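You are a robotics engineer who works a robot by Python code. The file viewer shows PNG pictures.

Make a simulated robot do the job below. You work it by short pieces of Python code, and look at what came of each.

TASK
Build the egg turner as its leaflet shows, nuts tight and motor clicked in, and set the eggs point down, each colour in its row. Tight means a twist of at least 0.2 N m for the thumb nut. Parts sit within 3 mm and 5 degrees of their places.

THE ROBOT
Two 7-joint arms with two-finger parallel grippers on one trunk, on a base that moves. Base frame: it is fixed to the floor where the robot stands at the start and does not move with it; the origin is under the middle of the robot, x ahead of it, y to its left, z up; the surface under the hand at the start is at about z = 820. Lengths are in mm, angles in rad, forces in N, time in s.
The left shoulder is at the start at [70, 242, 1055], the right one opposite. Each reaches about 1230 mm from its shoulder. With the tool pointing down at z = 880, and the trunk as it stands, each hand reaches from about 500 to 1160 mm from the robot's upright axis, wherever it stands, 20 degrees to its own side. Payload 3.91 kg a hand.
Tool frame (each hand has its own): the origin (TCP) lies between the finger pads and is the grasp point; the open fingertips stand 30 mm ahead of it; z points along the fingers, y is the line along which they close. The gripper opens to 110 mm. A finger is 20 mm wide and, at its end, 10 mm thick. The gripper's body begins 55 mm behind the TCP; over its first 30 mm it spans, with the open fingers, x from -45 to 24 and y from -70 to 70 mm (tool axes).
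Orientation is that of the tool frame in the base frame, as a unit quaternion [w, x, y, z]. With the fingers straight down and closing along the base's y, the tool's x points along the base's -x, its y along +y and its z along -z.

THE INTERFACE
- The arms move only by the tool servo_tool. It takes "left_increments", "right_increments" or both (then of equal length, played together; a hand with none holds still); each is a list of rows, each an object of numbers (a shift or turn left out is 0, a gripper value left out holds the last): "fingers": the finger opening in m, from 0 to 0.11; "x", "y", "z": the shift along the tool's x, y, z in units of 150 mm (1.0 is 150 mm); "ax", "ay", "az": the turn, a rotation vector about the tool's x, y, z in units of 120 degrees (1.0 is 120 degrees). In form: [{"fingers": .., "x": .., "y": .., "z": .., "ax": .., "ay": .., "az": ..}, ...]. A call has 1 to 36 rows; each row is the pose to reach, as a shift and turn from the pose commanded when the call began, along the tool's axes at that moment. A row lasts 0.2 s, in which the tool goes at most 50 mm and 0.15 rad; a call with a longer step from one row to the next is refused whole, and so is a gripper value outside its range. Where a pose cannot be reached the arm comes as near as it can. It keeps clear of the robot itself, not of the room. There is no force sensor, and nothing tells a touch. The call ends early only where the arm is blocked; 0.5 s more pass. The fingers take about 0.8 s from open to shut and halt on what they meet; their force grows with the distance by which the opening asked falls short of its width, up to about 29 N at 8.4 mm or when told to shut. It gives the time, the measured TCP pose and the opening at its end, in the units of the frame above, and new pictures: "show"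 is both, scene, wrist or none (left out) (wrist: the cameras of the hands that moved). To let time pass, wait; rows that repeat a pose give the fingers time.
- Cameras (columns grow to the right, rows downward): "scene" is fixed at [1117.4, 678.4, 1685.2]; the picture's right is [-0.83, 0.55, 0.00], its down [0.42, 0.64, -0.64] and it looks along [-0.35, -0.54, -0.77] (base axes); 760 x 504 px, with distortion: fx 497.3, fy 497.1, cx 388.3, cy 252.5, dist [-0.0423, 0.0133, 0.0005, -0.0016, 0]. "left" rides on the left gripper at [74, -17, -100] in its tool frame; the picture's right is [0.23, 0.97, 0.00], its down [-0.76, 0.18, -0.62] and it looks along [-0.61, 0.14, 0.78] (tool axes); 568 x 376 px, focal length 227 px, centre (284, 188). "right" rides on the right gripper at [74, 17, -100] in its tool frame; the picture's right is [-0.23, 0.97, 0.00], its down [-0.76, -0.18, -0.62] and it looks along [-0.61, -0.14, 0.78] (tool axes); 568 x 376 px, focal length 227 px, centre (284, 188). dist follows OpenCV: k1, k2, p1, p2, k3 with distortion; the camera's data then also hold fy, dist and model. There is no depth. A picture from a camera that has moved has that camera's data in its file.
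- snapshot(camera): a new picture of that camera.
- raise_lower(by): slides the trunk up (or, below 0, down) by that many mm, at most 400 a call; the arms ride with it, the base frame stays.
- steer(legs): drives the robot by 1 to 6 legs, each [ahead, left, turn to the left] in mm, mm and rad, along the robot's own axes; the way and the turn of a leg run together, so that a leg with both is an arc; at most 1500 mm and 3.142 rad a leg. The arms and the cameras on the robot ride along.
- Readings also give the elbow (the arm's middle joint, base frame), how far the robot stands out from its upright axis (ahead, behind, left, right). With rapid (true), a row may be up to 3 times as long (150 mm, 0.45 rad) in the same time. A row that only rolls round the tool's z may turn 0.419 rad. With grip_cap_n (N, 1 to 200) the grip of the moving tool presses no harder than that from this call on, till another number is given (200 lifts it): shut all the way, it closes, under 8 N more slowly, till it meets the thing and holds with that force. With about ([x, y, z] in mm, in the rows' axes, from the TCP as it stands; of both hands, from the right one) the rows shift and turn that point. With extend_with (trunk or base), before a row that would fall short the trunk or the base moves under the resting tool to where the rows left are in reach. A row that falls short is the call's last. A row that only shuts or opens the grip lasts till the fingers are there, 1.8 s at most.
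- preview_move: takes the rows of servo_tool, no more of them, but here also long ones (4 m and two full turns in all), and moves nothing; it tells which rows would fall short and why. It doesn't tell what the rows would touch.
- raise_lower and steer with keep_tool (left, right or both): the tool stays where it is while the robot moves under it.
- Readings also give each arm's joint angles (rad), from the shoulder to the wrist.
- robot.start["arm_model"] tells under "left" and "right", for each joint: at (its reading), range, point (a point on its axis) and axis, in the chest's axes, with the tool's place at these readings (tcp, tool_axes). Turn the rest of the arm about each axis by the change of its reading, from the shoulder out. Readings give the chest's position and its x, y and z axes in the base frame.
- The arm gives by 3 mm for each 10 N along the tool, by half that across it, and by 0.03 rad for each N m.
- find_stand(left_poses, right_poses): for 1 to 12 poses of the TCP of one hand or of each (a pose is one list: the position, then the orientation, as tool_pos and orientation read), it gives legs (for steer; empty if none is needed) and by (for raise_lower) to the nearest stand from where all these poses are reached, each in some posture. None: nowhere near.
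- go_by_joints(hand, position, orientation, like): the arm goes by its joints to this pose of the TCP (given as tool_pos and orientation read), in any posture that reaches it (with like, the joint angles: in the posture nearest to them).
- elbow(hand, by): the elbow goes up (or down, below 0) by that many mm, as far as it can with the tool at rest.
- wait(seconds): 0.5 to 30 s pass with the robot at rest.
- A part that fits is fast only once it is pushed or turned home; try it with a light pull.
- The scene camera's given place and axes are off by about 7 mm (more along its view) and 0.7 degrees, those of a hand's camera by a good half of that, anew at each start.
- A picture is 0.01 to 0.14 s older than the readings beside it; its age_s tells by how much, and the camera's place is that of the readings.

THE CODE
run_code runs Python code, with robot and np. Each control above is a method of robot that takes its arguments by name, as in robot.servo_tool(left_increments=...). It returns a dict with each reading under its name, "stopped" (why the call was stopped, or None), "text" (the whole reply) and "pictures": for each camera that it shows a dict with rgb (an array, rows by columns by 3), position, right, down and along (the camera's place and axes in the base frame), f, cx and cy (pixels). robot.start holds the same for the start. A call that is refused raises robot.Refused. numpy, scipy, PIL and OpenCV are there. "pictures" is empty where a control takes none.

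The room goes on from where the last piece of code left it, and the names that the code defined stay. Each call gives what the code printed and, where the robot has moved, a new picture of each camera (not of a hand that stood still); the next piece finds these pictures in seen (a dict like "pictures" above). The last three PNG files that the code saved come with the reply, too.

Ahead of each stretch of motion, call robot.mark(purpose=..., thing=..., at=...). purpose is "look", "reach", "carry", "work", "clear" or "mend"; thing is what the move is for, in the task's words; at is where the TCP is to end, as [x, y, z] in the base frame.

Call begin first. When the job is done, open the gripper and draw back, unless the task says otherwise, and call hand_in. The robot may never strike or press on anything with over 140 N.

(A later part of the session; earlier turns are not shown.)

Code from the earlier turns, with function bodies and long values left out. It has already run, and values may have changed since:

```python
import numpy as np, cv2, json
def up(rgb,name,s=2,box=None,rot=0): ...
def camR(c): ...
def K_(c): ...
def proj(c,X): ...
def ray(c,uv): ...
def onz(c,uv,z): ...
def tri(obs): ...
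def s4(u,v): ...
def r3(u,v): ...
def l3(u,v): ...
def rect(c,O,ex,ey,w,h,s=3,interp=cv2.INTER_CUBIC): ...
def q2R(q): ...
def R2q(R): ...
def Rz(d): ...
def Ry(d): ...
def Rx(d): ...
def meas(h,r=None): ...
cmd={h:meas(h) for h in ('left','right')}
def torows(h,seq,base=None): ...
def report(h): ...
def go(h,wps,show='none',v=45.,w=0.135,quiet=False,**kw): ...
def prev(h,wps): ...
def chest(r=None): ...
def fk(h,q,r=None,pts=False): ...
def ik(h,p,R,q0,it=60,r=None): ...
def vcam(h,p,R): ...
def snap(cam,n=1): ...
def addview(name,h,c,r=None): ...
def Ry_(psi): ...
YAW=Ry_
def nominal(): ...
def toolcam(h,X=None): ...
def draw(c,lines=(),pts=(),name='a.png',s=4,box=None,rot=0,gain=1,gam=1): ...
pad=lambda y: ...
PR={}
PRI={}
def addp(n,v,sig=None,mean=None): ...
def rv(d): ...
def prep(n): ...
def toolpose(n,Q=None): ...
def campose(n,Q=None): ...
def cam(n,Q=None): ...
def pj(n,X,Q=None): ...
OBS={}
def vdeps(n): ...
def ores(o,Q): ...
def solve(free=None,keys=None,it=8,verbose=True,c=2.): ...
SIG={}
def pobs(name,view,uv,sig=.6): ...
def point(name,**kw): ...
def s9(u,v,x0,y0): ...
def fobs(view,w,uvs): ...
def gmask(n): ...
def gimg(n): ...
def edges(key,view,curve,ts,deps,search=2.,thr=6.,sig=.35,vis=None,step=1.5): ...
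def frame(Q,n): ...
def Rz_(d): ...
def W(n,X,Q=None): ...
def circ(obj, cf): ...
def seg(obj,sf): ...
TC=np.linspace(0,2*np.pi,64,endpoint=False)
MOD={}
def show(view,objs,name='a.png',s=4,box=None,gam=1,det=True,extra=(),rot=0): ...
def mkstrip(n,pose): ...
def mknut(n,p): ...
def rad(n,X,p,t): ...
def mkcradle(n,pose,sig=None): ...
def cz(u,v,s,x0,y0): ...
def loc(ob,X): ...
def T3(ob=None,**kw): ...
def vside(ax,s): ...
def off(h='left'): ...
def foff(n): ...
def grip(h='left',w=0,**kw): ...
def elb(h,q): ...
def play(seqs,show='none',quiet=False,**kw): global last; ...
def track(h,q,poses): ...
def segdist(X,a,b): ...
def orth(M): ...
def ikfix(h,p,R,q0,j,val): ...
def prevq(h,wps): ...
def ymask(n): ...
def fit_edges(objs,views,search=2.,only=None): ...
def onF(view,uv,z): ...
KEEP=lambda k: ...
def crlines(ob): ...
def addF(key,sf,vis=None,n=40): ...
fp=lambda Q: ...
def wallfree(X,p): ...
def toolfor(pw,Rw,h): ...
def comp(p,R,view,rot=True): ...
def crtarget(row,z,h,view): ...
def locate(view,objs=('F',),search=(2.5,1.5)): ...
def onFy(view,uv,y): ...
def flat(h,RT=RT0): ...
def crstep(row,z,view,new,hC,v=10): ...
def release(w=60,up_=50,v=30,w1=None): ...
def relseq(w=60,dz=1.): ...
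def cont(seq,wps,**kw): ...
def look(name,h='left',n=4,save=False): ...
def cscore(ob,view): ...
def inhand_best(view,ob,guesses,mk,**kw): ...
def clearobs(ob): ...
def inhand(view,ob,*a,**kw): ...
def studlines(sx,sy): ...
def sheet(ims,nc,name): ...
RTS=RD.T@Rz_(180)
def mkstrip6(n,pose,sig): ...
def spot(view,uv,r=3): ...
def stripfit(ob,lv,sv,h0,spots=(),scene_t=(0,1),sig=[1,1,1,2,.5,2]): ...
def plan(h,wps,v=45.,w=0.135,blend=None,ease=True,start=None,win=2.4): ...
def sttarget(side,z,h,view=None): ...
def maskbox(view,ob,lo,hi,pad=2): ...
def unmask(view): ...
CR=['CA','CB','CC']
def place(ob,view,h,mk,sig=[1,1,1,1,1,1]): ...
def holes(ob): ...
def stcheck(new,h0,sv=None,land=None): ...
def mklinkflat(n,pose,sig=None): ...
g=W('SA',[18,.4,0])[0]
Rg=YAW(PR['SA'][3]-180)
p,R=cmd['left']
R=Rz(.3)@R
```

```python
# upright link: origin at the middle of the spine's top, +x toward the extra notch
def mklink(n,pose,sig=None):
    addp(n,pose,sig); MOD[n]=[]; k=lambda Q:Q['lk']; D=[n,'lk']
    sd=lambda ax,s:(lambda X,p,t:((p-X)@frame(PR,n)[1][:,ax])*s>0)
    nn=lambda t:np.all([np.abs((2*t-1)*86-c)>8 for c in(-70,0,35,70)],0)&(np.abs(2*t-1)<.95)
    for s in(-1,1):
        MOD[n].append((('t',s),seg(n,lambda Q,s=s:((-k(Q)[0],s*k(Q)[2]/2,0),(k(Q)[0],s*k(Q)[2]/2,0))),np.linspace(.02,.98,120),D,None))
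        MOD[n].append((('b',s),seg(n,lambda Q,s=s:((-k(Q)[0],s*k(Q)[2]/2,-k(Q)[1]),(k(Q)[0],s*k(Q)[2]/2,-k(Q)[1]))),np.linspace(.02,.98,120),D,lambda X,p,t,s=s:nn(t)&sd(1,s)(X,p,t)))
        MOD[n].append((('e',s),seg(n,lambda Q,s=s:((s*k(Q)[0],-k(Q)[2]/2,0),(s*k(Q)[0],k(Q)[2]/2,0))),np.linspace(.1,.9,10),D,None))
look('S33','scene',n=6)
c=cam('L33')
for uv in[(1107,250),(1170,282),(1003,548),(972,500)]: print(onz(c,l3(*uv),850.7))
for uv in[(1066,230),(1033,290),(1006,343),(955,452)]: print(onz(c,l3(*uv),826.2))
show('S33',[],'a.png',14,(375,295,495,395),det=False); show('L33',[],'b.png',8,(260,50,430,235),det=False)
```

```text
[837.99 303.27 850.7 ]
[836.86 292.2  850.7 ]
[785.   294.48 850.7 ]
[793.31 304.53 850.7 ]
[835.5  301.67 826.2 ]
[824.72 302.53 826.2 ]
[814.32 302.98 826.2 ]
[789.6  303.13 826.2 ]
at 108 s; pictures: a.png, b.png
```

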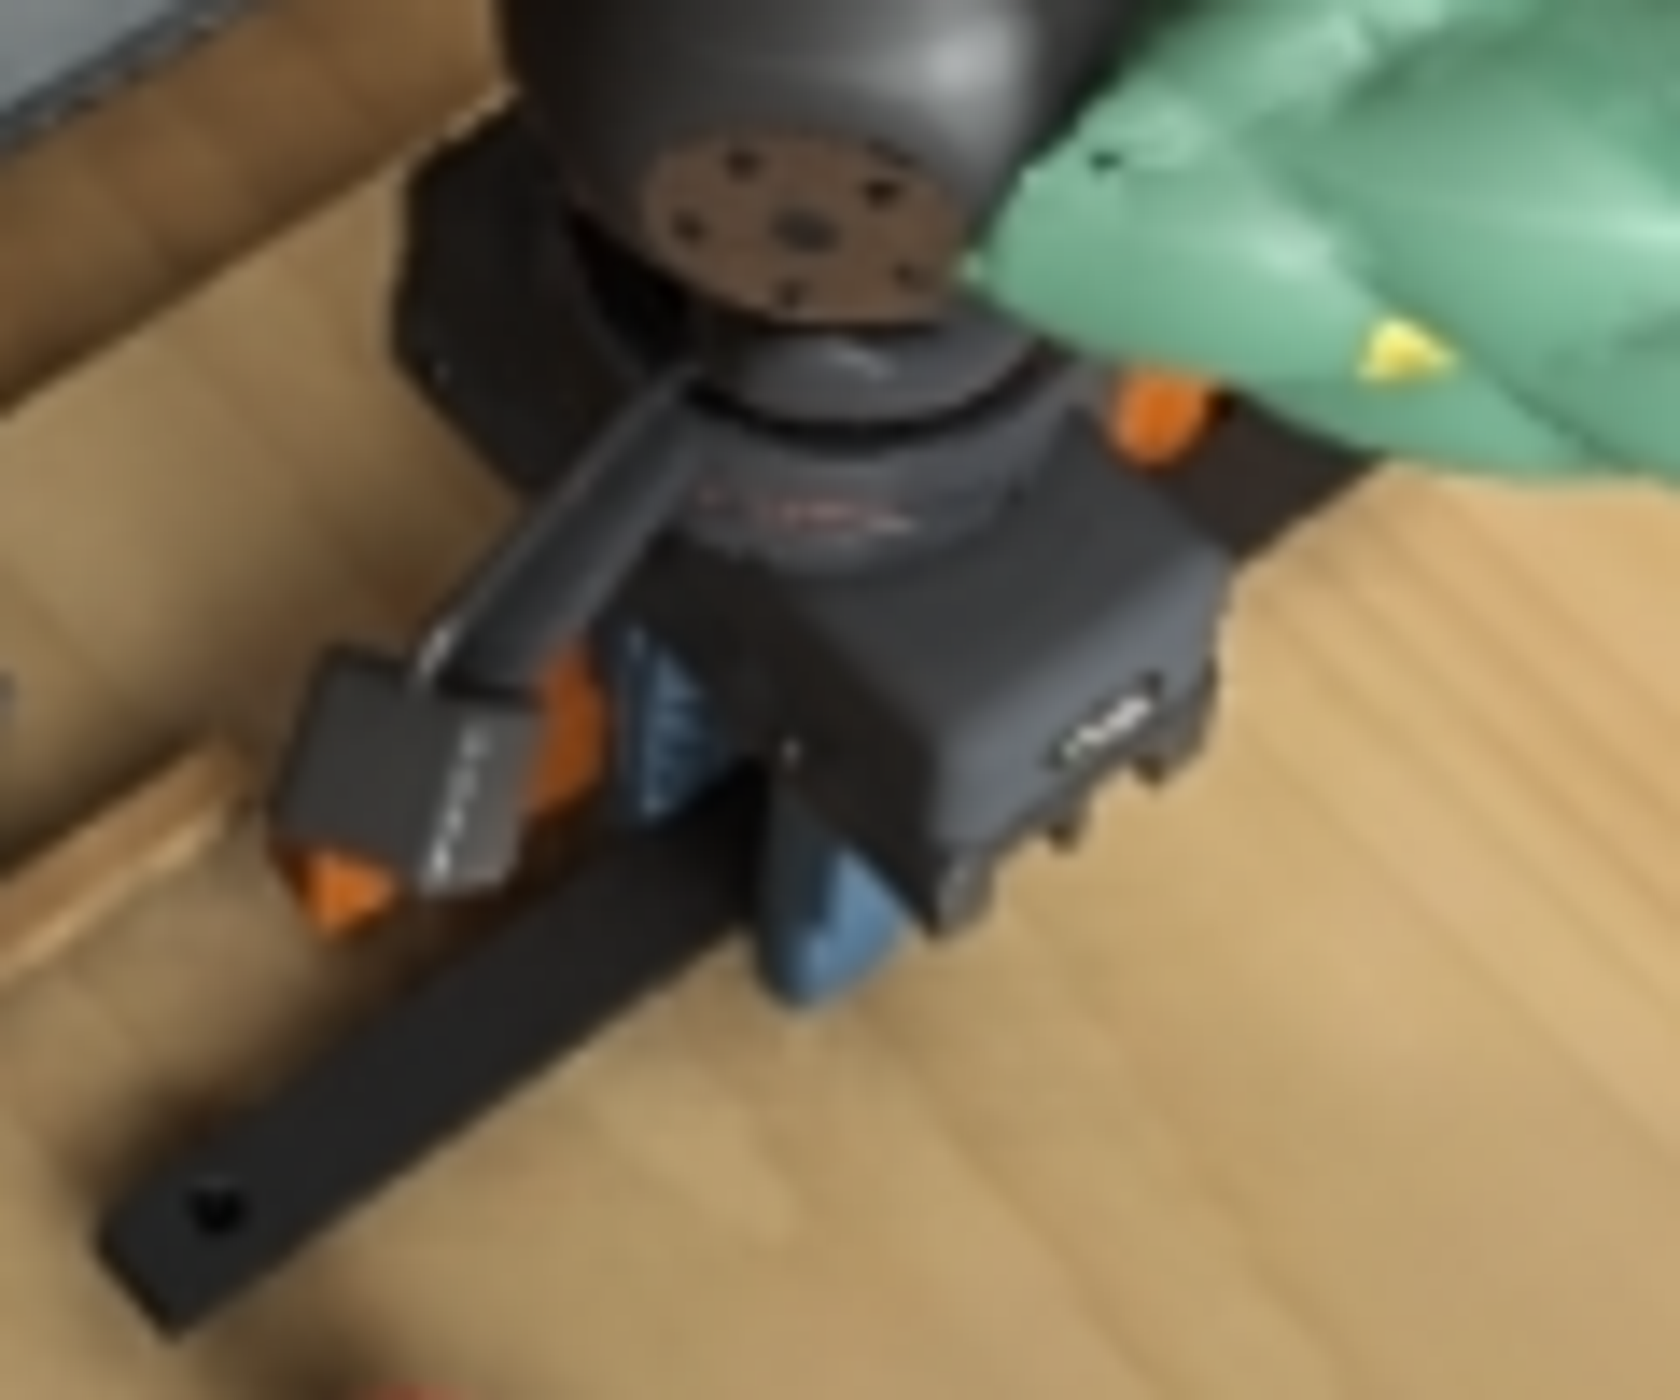

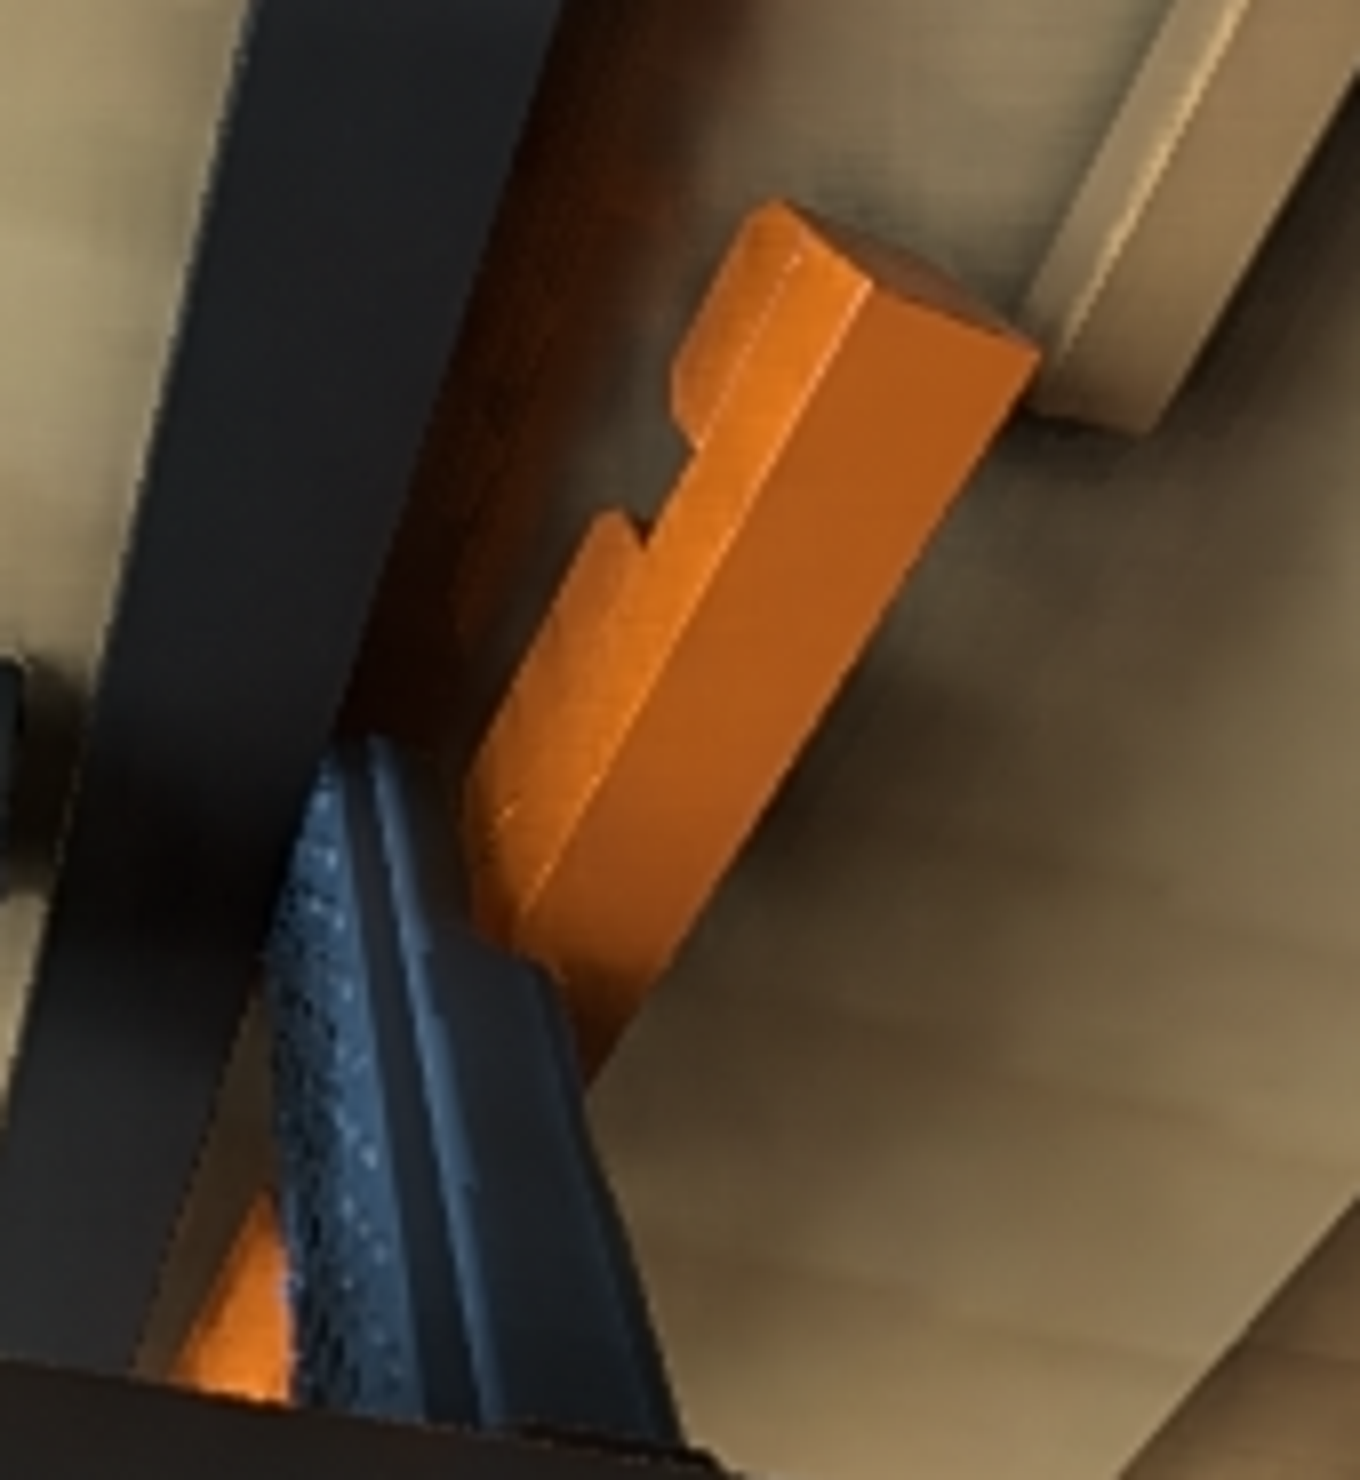

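```python
p,R=cmd['left']; play({'left':[(p+[0,0,-.6],R,22)]},quiet=True); grip('left',0)
look('L34')
robot.mark(purpose='carry',thing='second strip',at=W('F',[17,109.4,30])[0].tolist())
p=cmd['left'][0]
go('left',[(p+[0,2.5,4],None,0,2.5),(p+[0,7,32],None,0,10)])
look('L35'); look('S35','scene',n=6)
clearobs('K'); mklink('K2',[751,300.8,850.7,-2,0,0],[3,3,1,3,3,.1])
for s in(4,3,2,1.5): fit_edges(['K2'],['L35'],s); solve(free=['K2'],keys=KEEP,verbose=False)
print(PR['K2'])
h=inhand('L35','Sh',np.array([-17.2,0,25.]),RTS,['L35'],mkstrip6,sig=[.01,1,.3,2,.3,.3])
show('L35',['Sh','K2'],'b.png',3,(0,0,568,260)); show('S35',['Sh'],'a.png',10,(370,280,510,400),det=False)
```

```text
left pos [780.3 328.8 856.2] err [-1.3   1.43  1.3 ] rot err deg [-0.01  0.23 -0.07] w 16.5 q [ 1.45  0.96 -1.41  1.79  1.51 -1.64 -2.26] t 109.0
left pos [781.7 335.1 887.1] err [0.1  0.73 0.2 ] rot err deg [-0.    0.11 -0.07] w 16.5 q [ 1.48  0.97 -1.39  1.79  1.54 -1.68 -2.26] t 110.9
[751.57 299.63 850.32  -1.98  -0.63   0.  ]
Sh world [764.24 331.81 862.33   4.18   0.02   0.15] +- [0.01 0.1  0.27 0.09 0.3  0.27] in tool [-17.2   -0.01  24.99] [0.   0.01 0.3 ]
at 111 s; pictures: scene, left, b.png, a.png
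```

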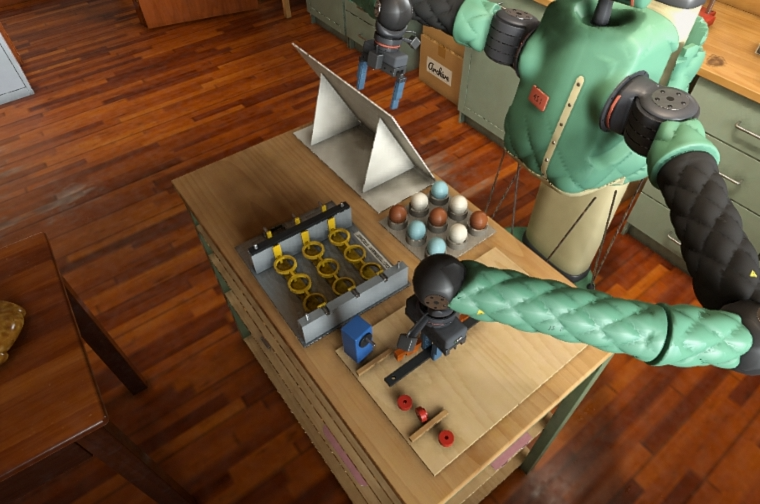

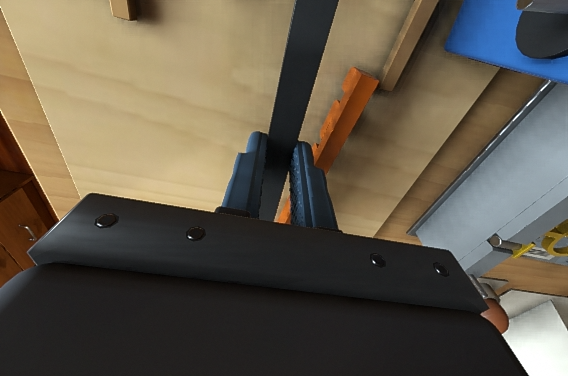

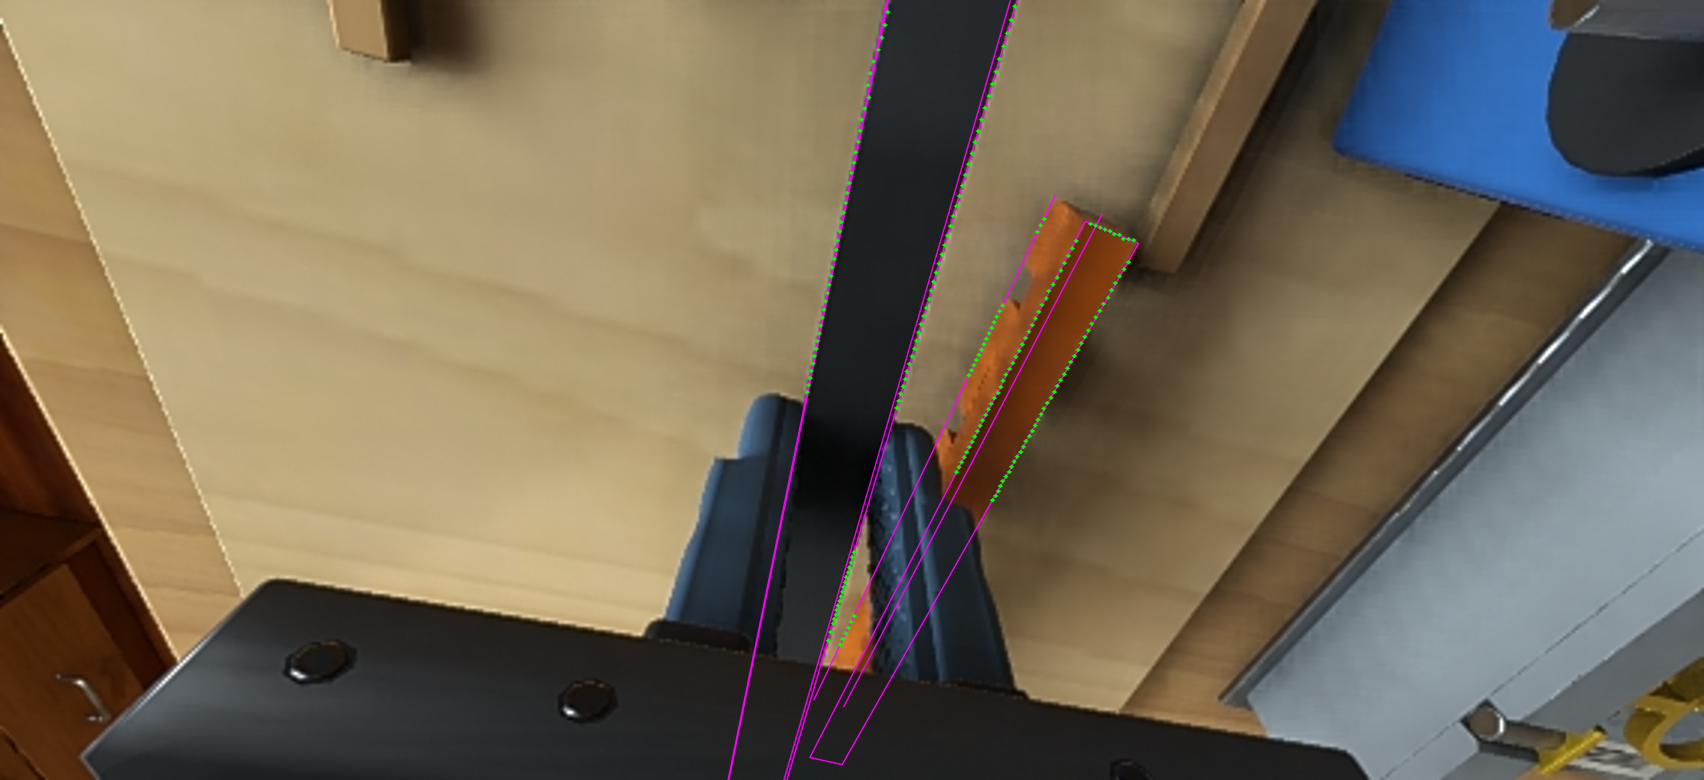

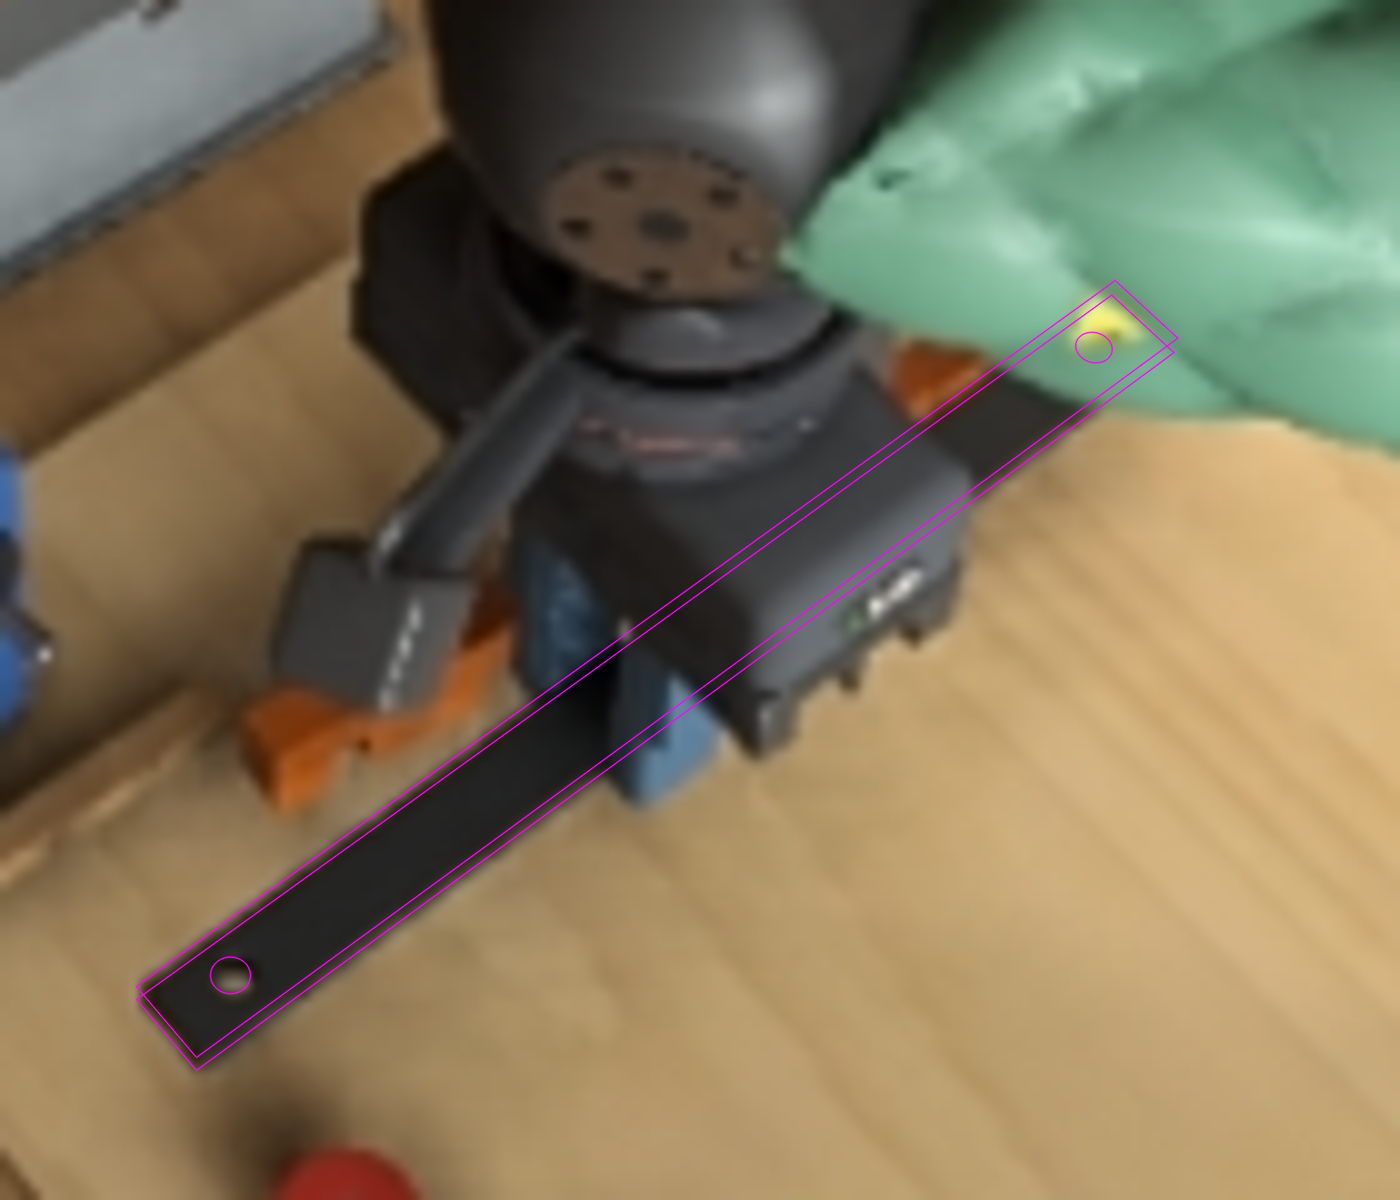

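```python
hS=(np.array([-17.2,0,25.]),RTS@Rz_(.3))
pt,Rt=sttarget(1,29,hS); p=cmd['left'][0]; print(pt)
go('left',[(p+[5,-12,82],None,0,24),(pt+[-4,12,34],Rt,0,28),(pt+[0,0,10],Rt,0,12),(pt,Rt,0,4)])
look('L36'); look('S36','scene',n=8)
clearobs('Sh'); place('Sh','L36',hS,mkstrip6); maskbox('L36','Sh',(-125,-9,-5),(125,9,0),1)
locate('L36',CR+['F'],(2.5,1.5,1.2)); unmask('L36')
h=inhand('L36','Sh',*hS,['L36'],mkstrip6,sig=[.01,1,.3,2,.3,.2],search=(1.5,1)); print(holes('Sh'))
show('L36',['F','Sh']+CR,'b.png',3,(0,0,568,260)); show('S36',['Sh'],'a.png',13,(290,245,420,335),det=False,extra=studlines(1,1)+studlines(-1,1),gam=.6)
```

```text
[855.11 150.75 935.67]
left pos [853.7 150.4 936.6] err [-1.41 -0.35  0.93] rot err deg [-0.23  0.11 -0.04] w 16.5 q [ 1.56  0.63 -1.4   1.58  1.56 -1.73 -2.16] t 114.6
L36 pose fix [ 1.01 -0.79 -1.   -0.12  0.02  0.05] +- [0.09 0.07 0.16 0.05 0.04 0.02] offset [-0.46 -2.19 -0.63] [-0.38  0.11  0.06]
Sh world [837.41 147.7  909.89   2.03  -0.45   0.26] +- [0.01 0.11 0.28 0.1  0.3  0.19] in tool [-17.2    0.12  25.19] [-0.08  0.13 -0.2 ]
[[ 109.39  106.6    27.72]
 [-110.6   107.15   28.71]]
at 115 s; pictures: scene, left, b.png, a.png
```

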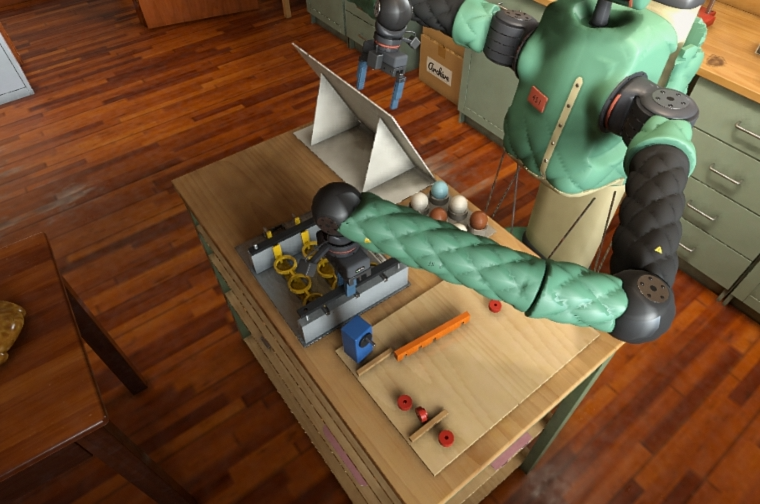

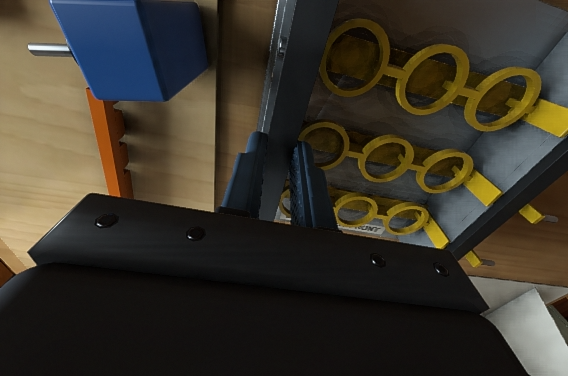

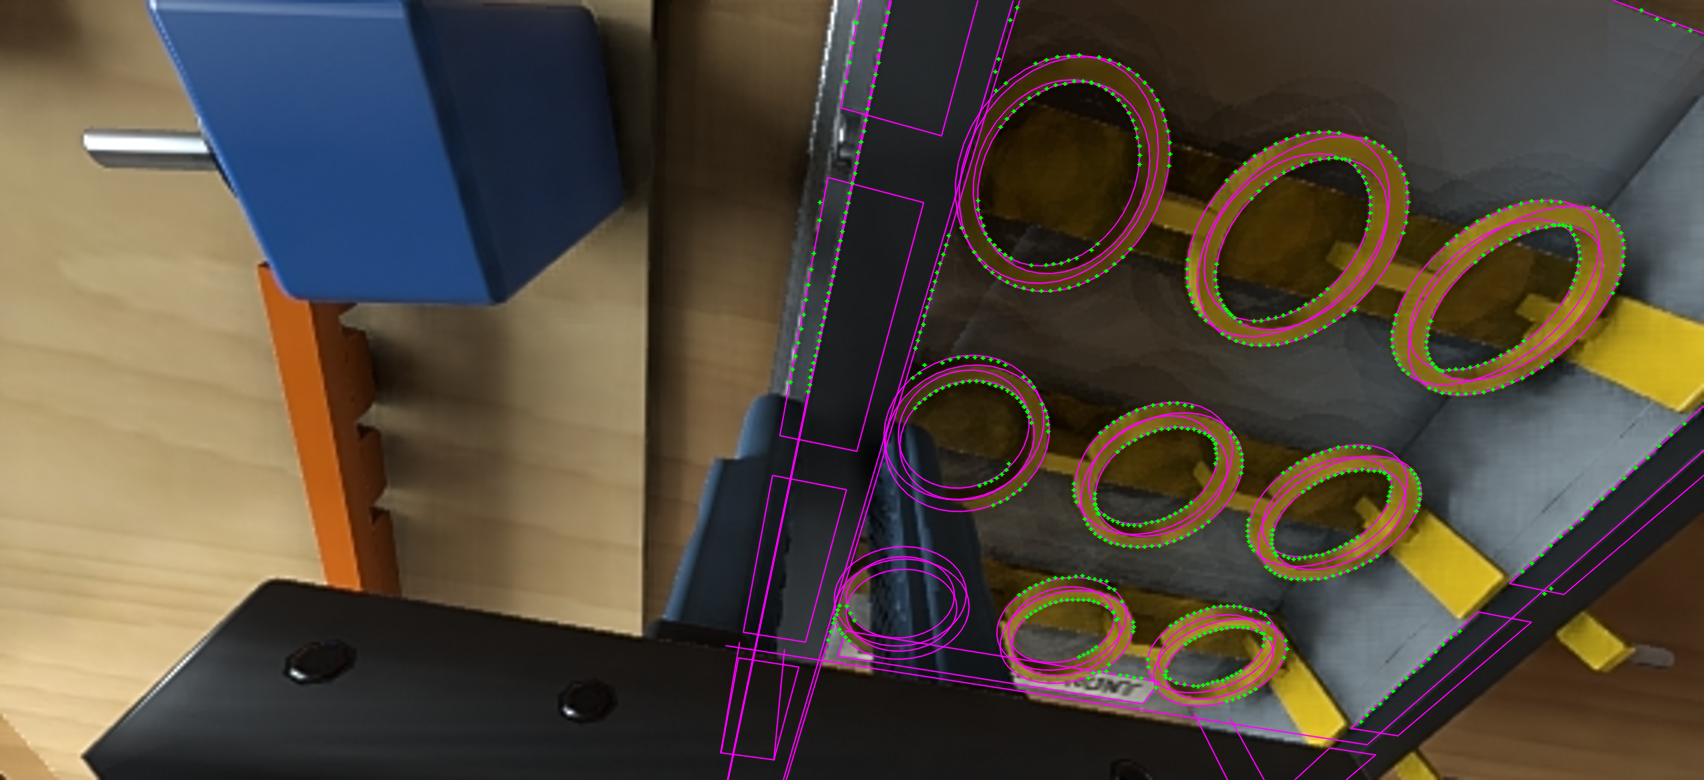

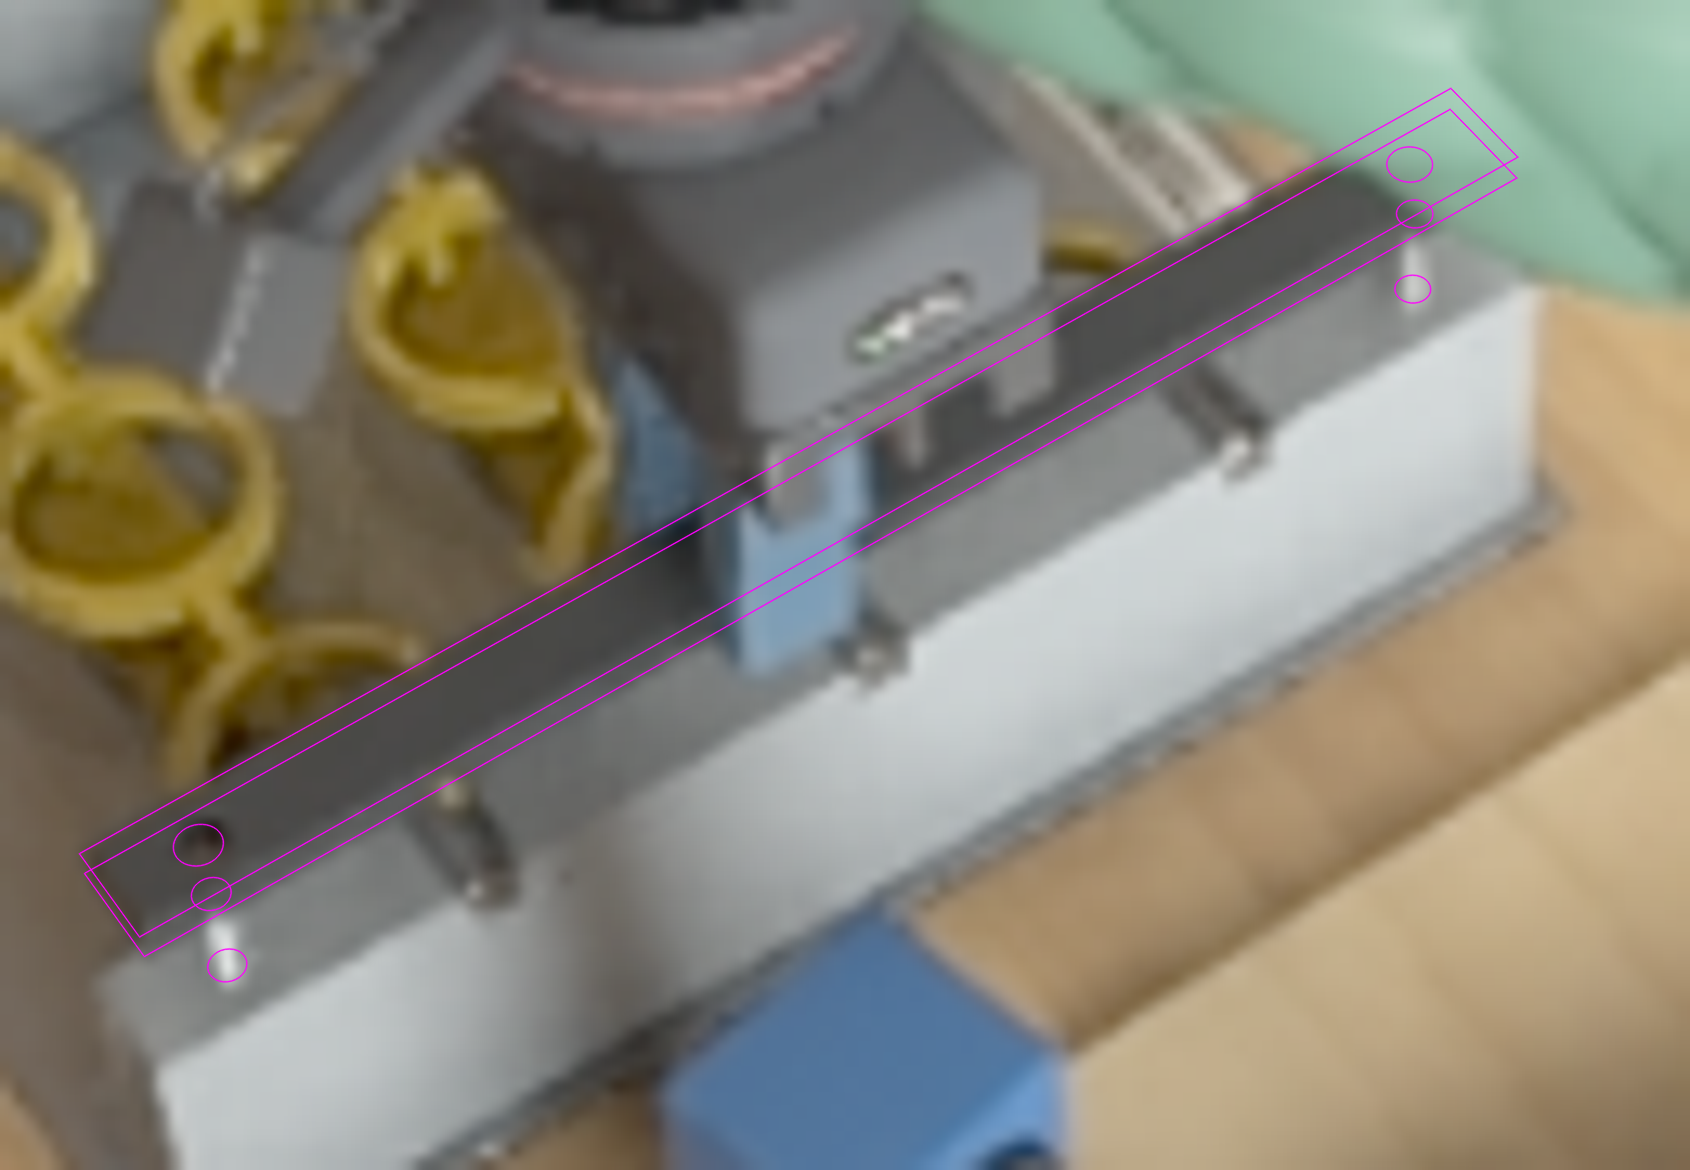

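```python
hh=stripfit('Sh','L35','S35',hS,[(1,spot('S35',cz(231,980,10,370,280),2))],[(.63,1)],sig=[1,1,.3,2,.3,.3])
hS=(np.array([(hh[0][0]-17.2)/2,0.05,25.1]),RTS@Rz_(.2))
pt,Rt=sttarget(1,27,hS,'L36'); d=pt-cmd['left'][0]; print(d)
pt=cmd['left'][0]+d*[1,.8,1]
go('left',[(pt,rv([.2,0,0])@cmd['left'][1],0,1.5)])
h=stcheck('L37',hS)
h=inhand('L37','Sh',*hS,['L37'],mkstrip6,sig=[.01,1,.3,2,.3,.2],search=(1.5,1)); print(holes('Sh'))
```

```text
Sh world [764.24 331.81 862.33   4.19   0.02   0.15] +- [1.   0.12 0.27 0.09 0.3  0.27] in tool [-17.2   -0.01  24.99] [ 0.  0. -0.]
-> [763.6  331.72 862.16   4.2    0.06   0.39] +- [0.31 0.1  0.26 0.08 0.3  0.23] in tool [-17.85   0.03  25.16] [0.04 0.24 0.32]
[ 0.78  2.28 -1.27]
left pos [855.1 152.4 935.3] err [-0.8  -0.18  0.89] rot err deg [ 0.15 -0.22 -0.04] w 16.5 q [ 1.56  0.63 -1.4   1.58  1.55 -1.73 -2.16] t 115.5
L37 pose fix [ 0.78 -0.96 -0.54 -0.19  0.02  0.12] +- [0.09 0.07 0.16 0.05 0.04 0.02] offset [ 0.08 -1.81  0.59] [-0.09 -0.13  0.07]
Sh world [838.52 150.02 909.38   1.99   0.08   1.3 ] +- [0.01 0.15 0.74 0.13 0.3  0.67] in tool [-17.53   0.2   25.58] [-0.02  1.44 -0.15]
[[ 110.56  108.81   25.2 ]
 [-109.38  109.5    30.2 ]]
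Sh world [838.52 150.08 909.63   2.06   0.01   0.01] +- [0.01 0.13 0.28 0.11 0.3  0.19] in tool [-17.53   0.14  25.33] [-0.09  0.15 -0.08]
[[ 110.6   109.     27.93]
 [-109.4   109.42   27.97]]
at 116 s; pictures: scene
```

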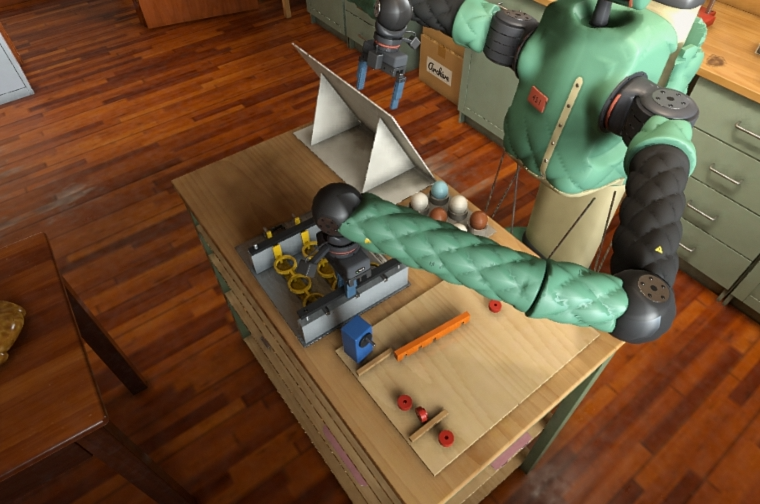

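```python
p,R=cmd['left']; go('left',[(p+[-.4,0,-2],R,0,1.5),(p+[-.4,0,-11],R,0,2.4)])
h=stcheck('L38',hS,'S38')
h=inhand('L38','Sh',*hS,['L38'],mkstrip6,sig=[.01,1,.3,2,.3,.2],search=(1.5,1)); print(holes('Sh'))
show('S38',['Sh'],'a.png',13,(290,245,420,335),det=False,gam=.6)
```

```text
left pos [855.2 150.3 924.8] err [-0.3  -2.28  1.39] rot err deg [ 0.15 -0.22 -0.04] w 16.5 q [ 1.55  0.63 -1.41  1.59  1.55 -1.71 -2.16] t 117.9
L38 pose fix [ 0.59  0.29 -0.96 -0.2   0.07  0.16] +- [0.08 0.06 0.16 0.05 0.04 0.02] offset [ 0.25 -2.61 -0.05] [-0.07 -0.1   0.08]
Sh world [838.28 149.12 897.58   2.03   0.1    1.54] +- [0.01 0.16 0.76 0.14 0.3  0.67] in tool [-17.53   0.31  25.74] [-0.02  1.64 -0.12]
[[ 110.28  108.     12.96]
 [-109.64  108.53   18.86]]
Sh world [838.28 149.25 897.95   2.05   0.01   0.06] +- [0.01 0.13 0.27 0.11 0.3  0.19] in tool [-17.53   0.17  25.38] [-0.11  0.16 -0.1 ]
[[ 110.32  108.16   16.17]
 [-109.68  108.63   16.38]]
at 118 s; pictures: scene, left, a.png
```

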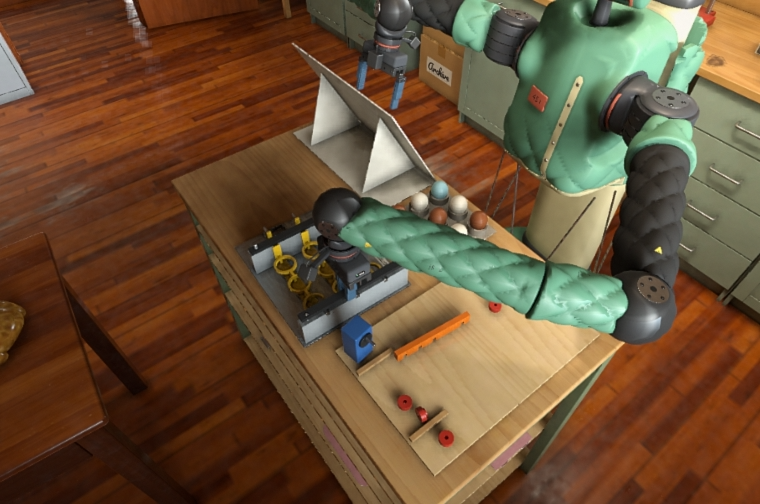

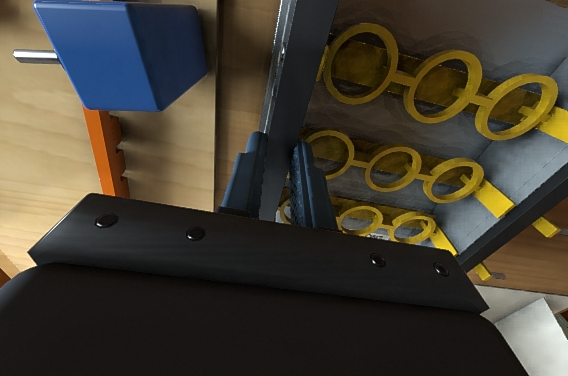

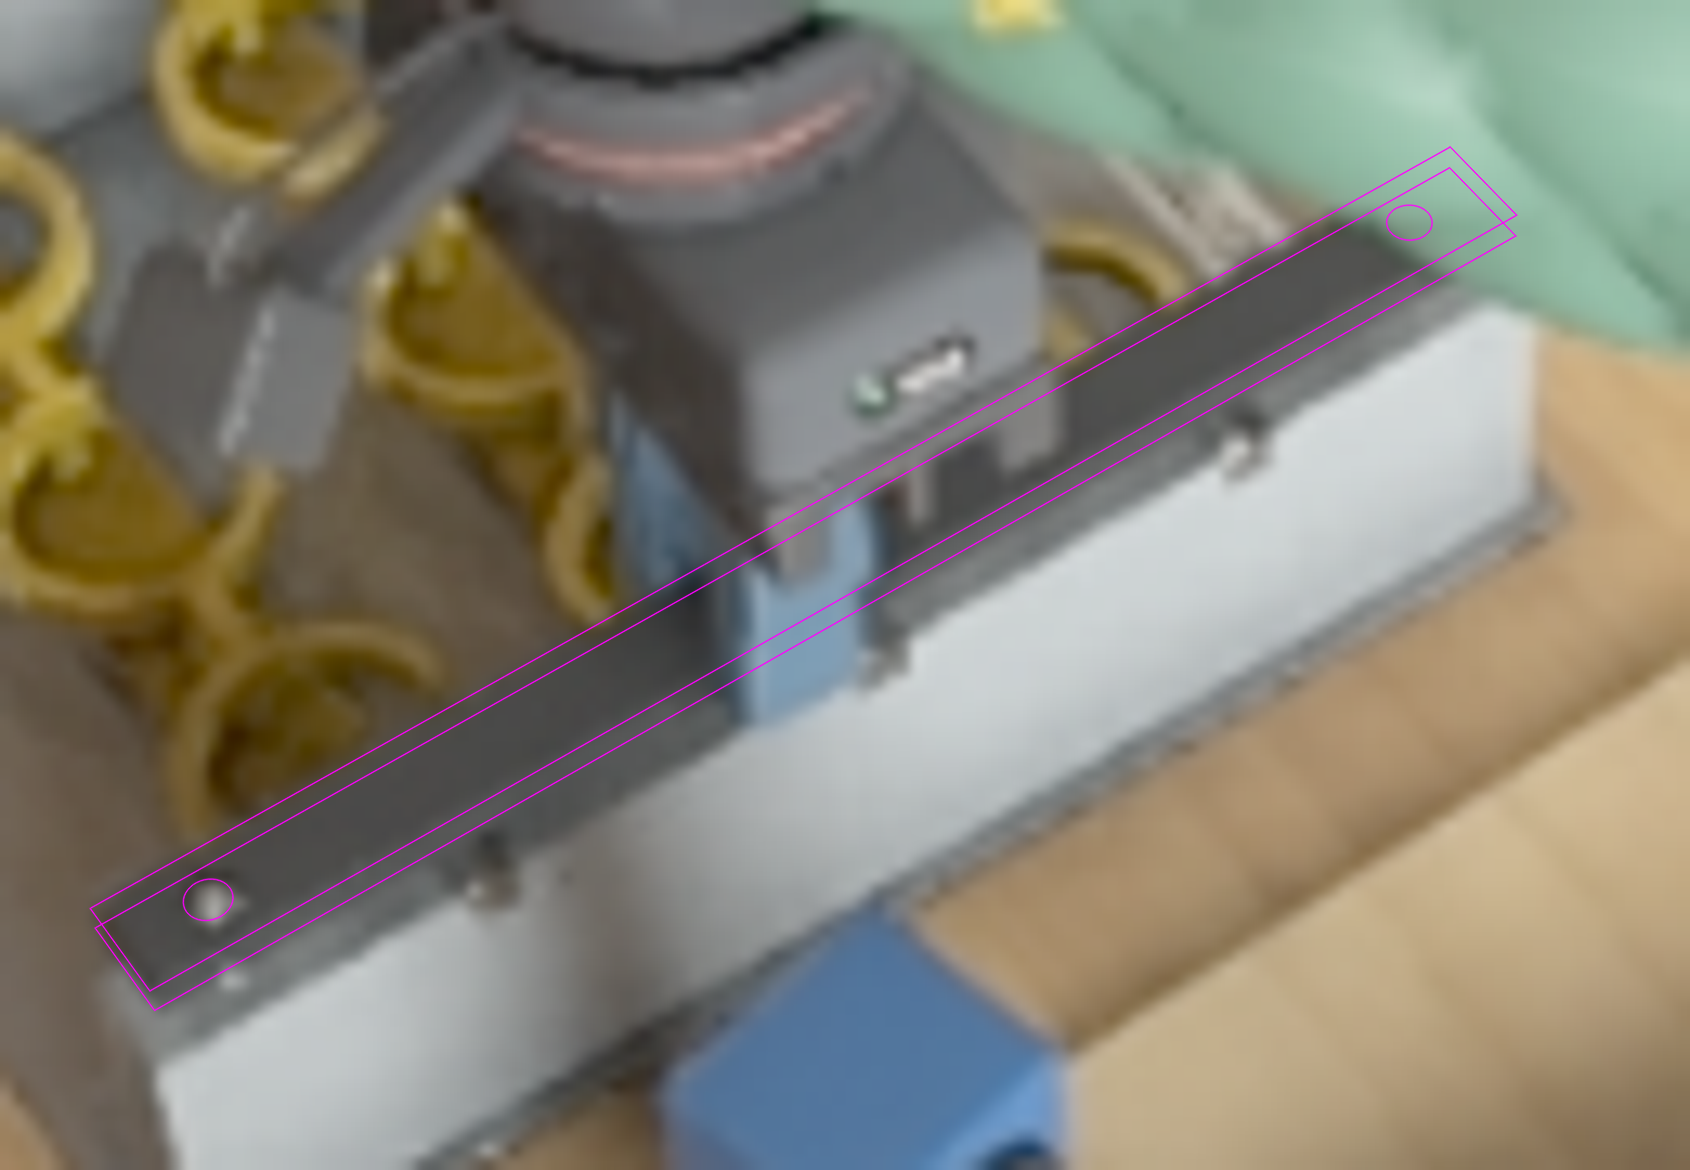

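```python
p,R=cmd['left']; go('left',[(p+[0,.9,-3],R,0,3),(p+[0,.9,-11],R,0,3)])
addp('ng',[12.7,8.,3.],[2,2,1])  # apothem, body height, hole radius
def mknut12(n,pose,sig=None,top_only=False):
    addp(n,pose,sig); MOD[n]=[]; D=[n,'ng']
    def poly(zi):
        def f(Q,t):
            a=(t+np.pi/12)%(np.pi/6)-np.pi/12; r=Q['ng'][0]/np.cos(a); return W(n,np.c_[r*np.cos(t),r*np.sin(t),-zi*Q['ng'][1]+0*t],Q)
        return f
    TT=np.array([k*np.pi/6+d for k in range(12) for d in np.radians([-11,-7,-3.5,0,3.5,7,11])])+2*np.pi
    def face(X,p,t): return rad(n,X,p,np.round(t/(np.pi/6))*np.pi/6)
    MOD[n].append(('o',poly(0),TT,D,lambda X,p,t:face(X,p,t)<0)); MOD[n].append(('b',poly(1),TT,D,lambda X,p,t:face(X,p,t)>0))
    MOD[n].append(('h',circ(n,lambda Q:(0,0,0,Q['ng'][2])),TC,D,None))
def nutyaw(n,src,views,z=837.4):
    best=None
    for a in range(0,30,5):
        clearobs(n); mknut12(n,[*src[:2],z,a],[2,2,.5,30])
        for s in(2,1.2): fit_edges([n],views,s); solve(free=[n],keys=lambda k:k[0]=='e' and k[1][0]==n,verbose=False)
        e=np.concatenate([ores(o,PR) for k,o in OBS.items() if k[0]=='e' and k[1][0]==n and k[1][1]!='h']); c=np.log(1+e**2).mean()
        if best is None or c<best[0]: best=(c,PR[n].copy())
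    clearobs(n); mknut12(n,best[1],[2,2,.5,30]); fit_edges([n],views,1.2); solve(free=[n],keys=lambda k:k[0]=='e' and k[1][0]==n,verbose=False); print(n,PR[n],SIG[n],round(best[0],2))
nutyaw('M1',PR['N1'],['L13','L4','L2']); nutyaw('M2',PR['N2'],['L25','L6','L2']); nutyaw('M4',PR['N4'],['L25','L6','L2'])
solve(free=['M1','M2','M4','ng'],keys=lambda k:k[0]=='e' and k[1][0] in('M1','M2','M4'))
def show12(view,ob,s=10,r=35,name=None,gam=1):
    c=pj(view,PR[ob][:3])[0]; t=np.radians(np.arange(15,376,30)); L=[MOD[ob][0][1](PR,t),MOD[ob][1][1](PR,t),MOD[ob][2][1](PR,TC)]
    return draw(cam(view),L,[o['uv'] for k,o in OBS.items() if k[0]=='e' and k[1][0]==ob and k[2]==view],name,s,(c[0]-r,c[1]-r,c[0]+r,c[1]+r),gam=gam)
sheet([show12('L13','M1',8),show12('L25','M2',8),show12('L25','M4',8)],3,'a.png')
```

```text
left pos [856.5 152.  914.8] err [ 1.   -1.48  2.39] rot err deg [-0.09  0.12 -0.04] w 16.5 q [ 1.54  0.64 -1.41  1.58  1.54 -1.71 -2.16] t 119.2
M1 [596.16 313.15 837.06  25.76] [0.07 0.1  0.17 1.85] 1.19
M2 [853.63 474.81 837.18  21.65] [0.07 0.07 0.11 1.72] 0.84
M4 [875.26 380.81 837.4   20.15] [0.07 0.07 0.15 1.74] 0.65
ng [12.75  9.83  3.2 ] +- [0.04 0.18 0.05]
M1 [596.26 313.08 837.55  26.23] +- [0.06 0.08 0.16 1.59]
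M2 [853.73 474.84 837.39  20.38] +- [0.06 0.06 0.12 1.55]
M4 [875.45 380.81 837.54  19.88] +- [0.08 0.06 0.16 1.74]
at 119 s; pictures: scene, left, a.png
```

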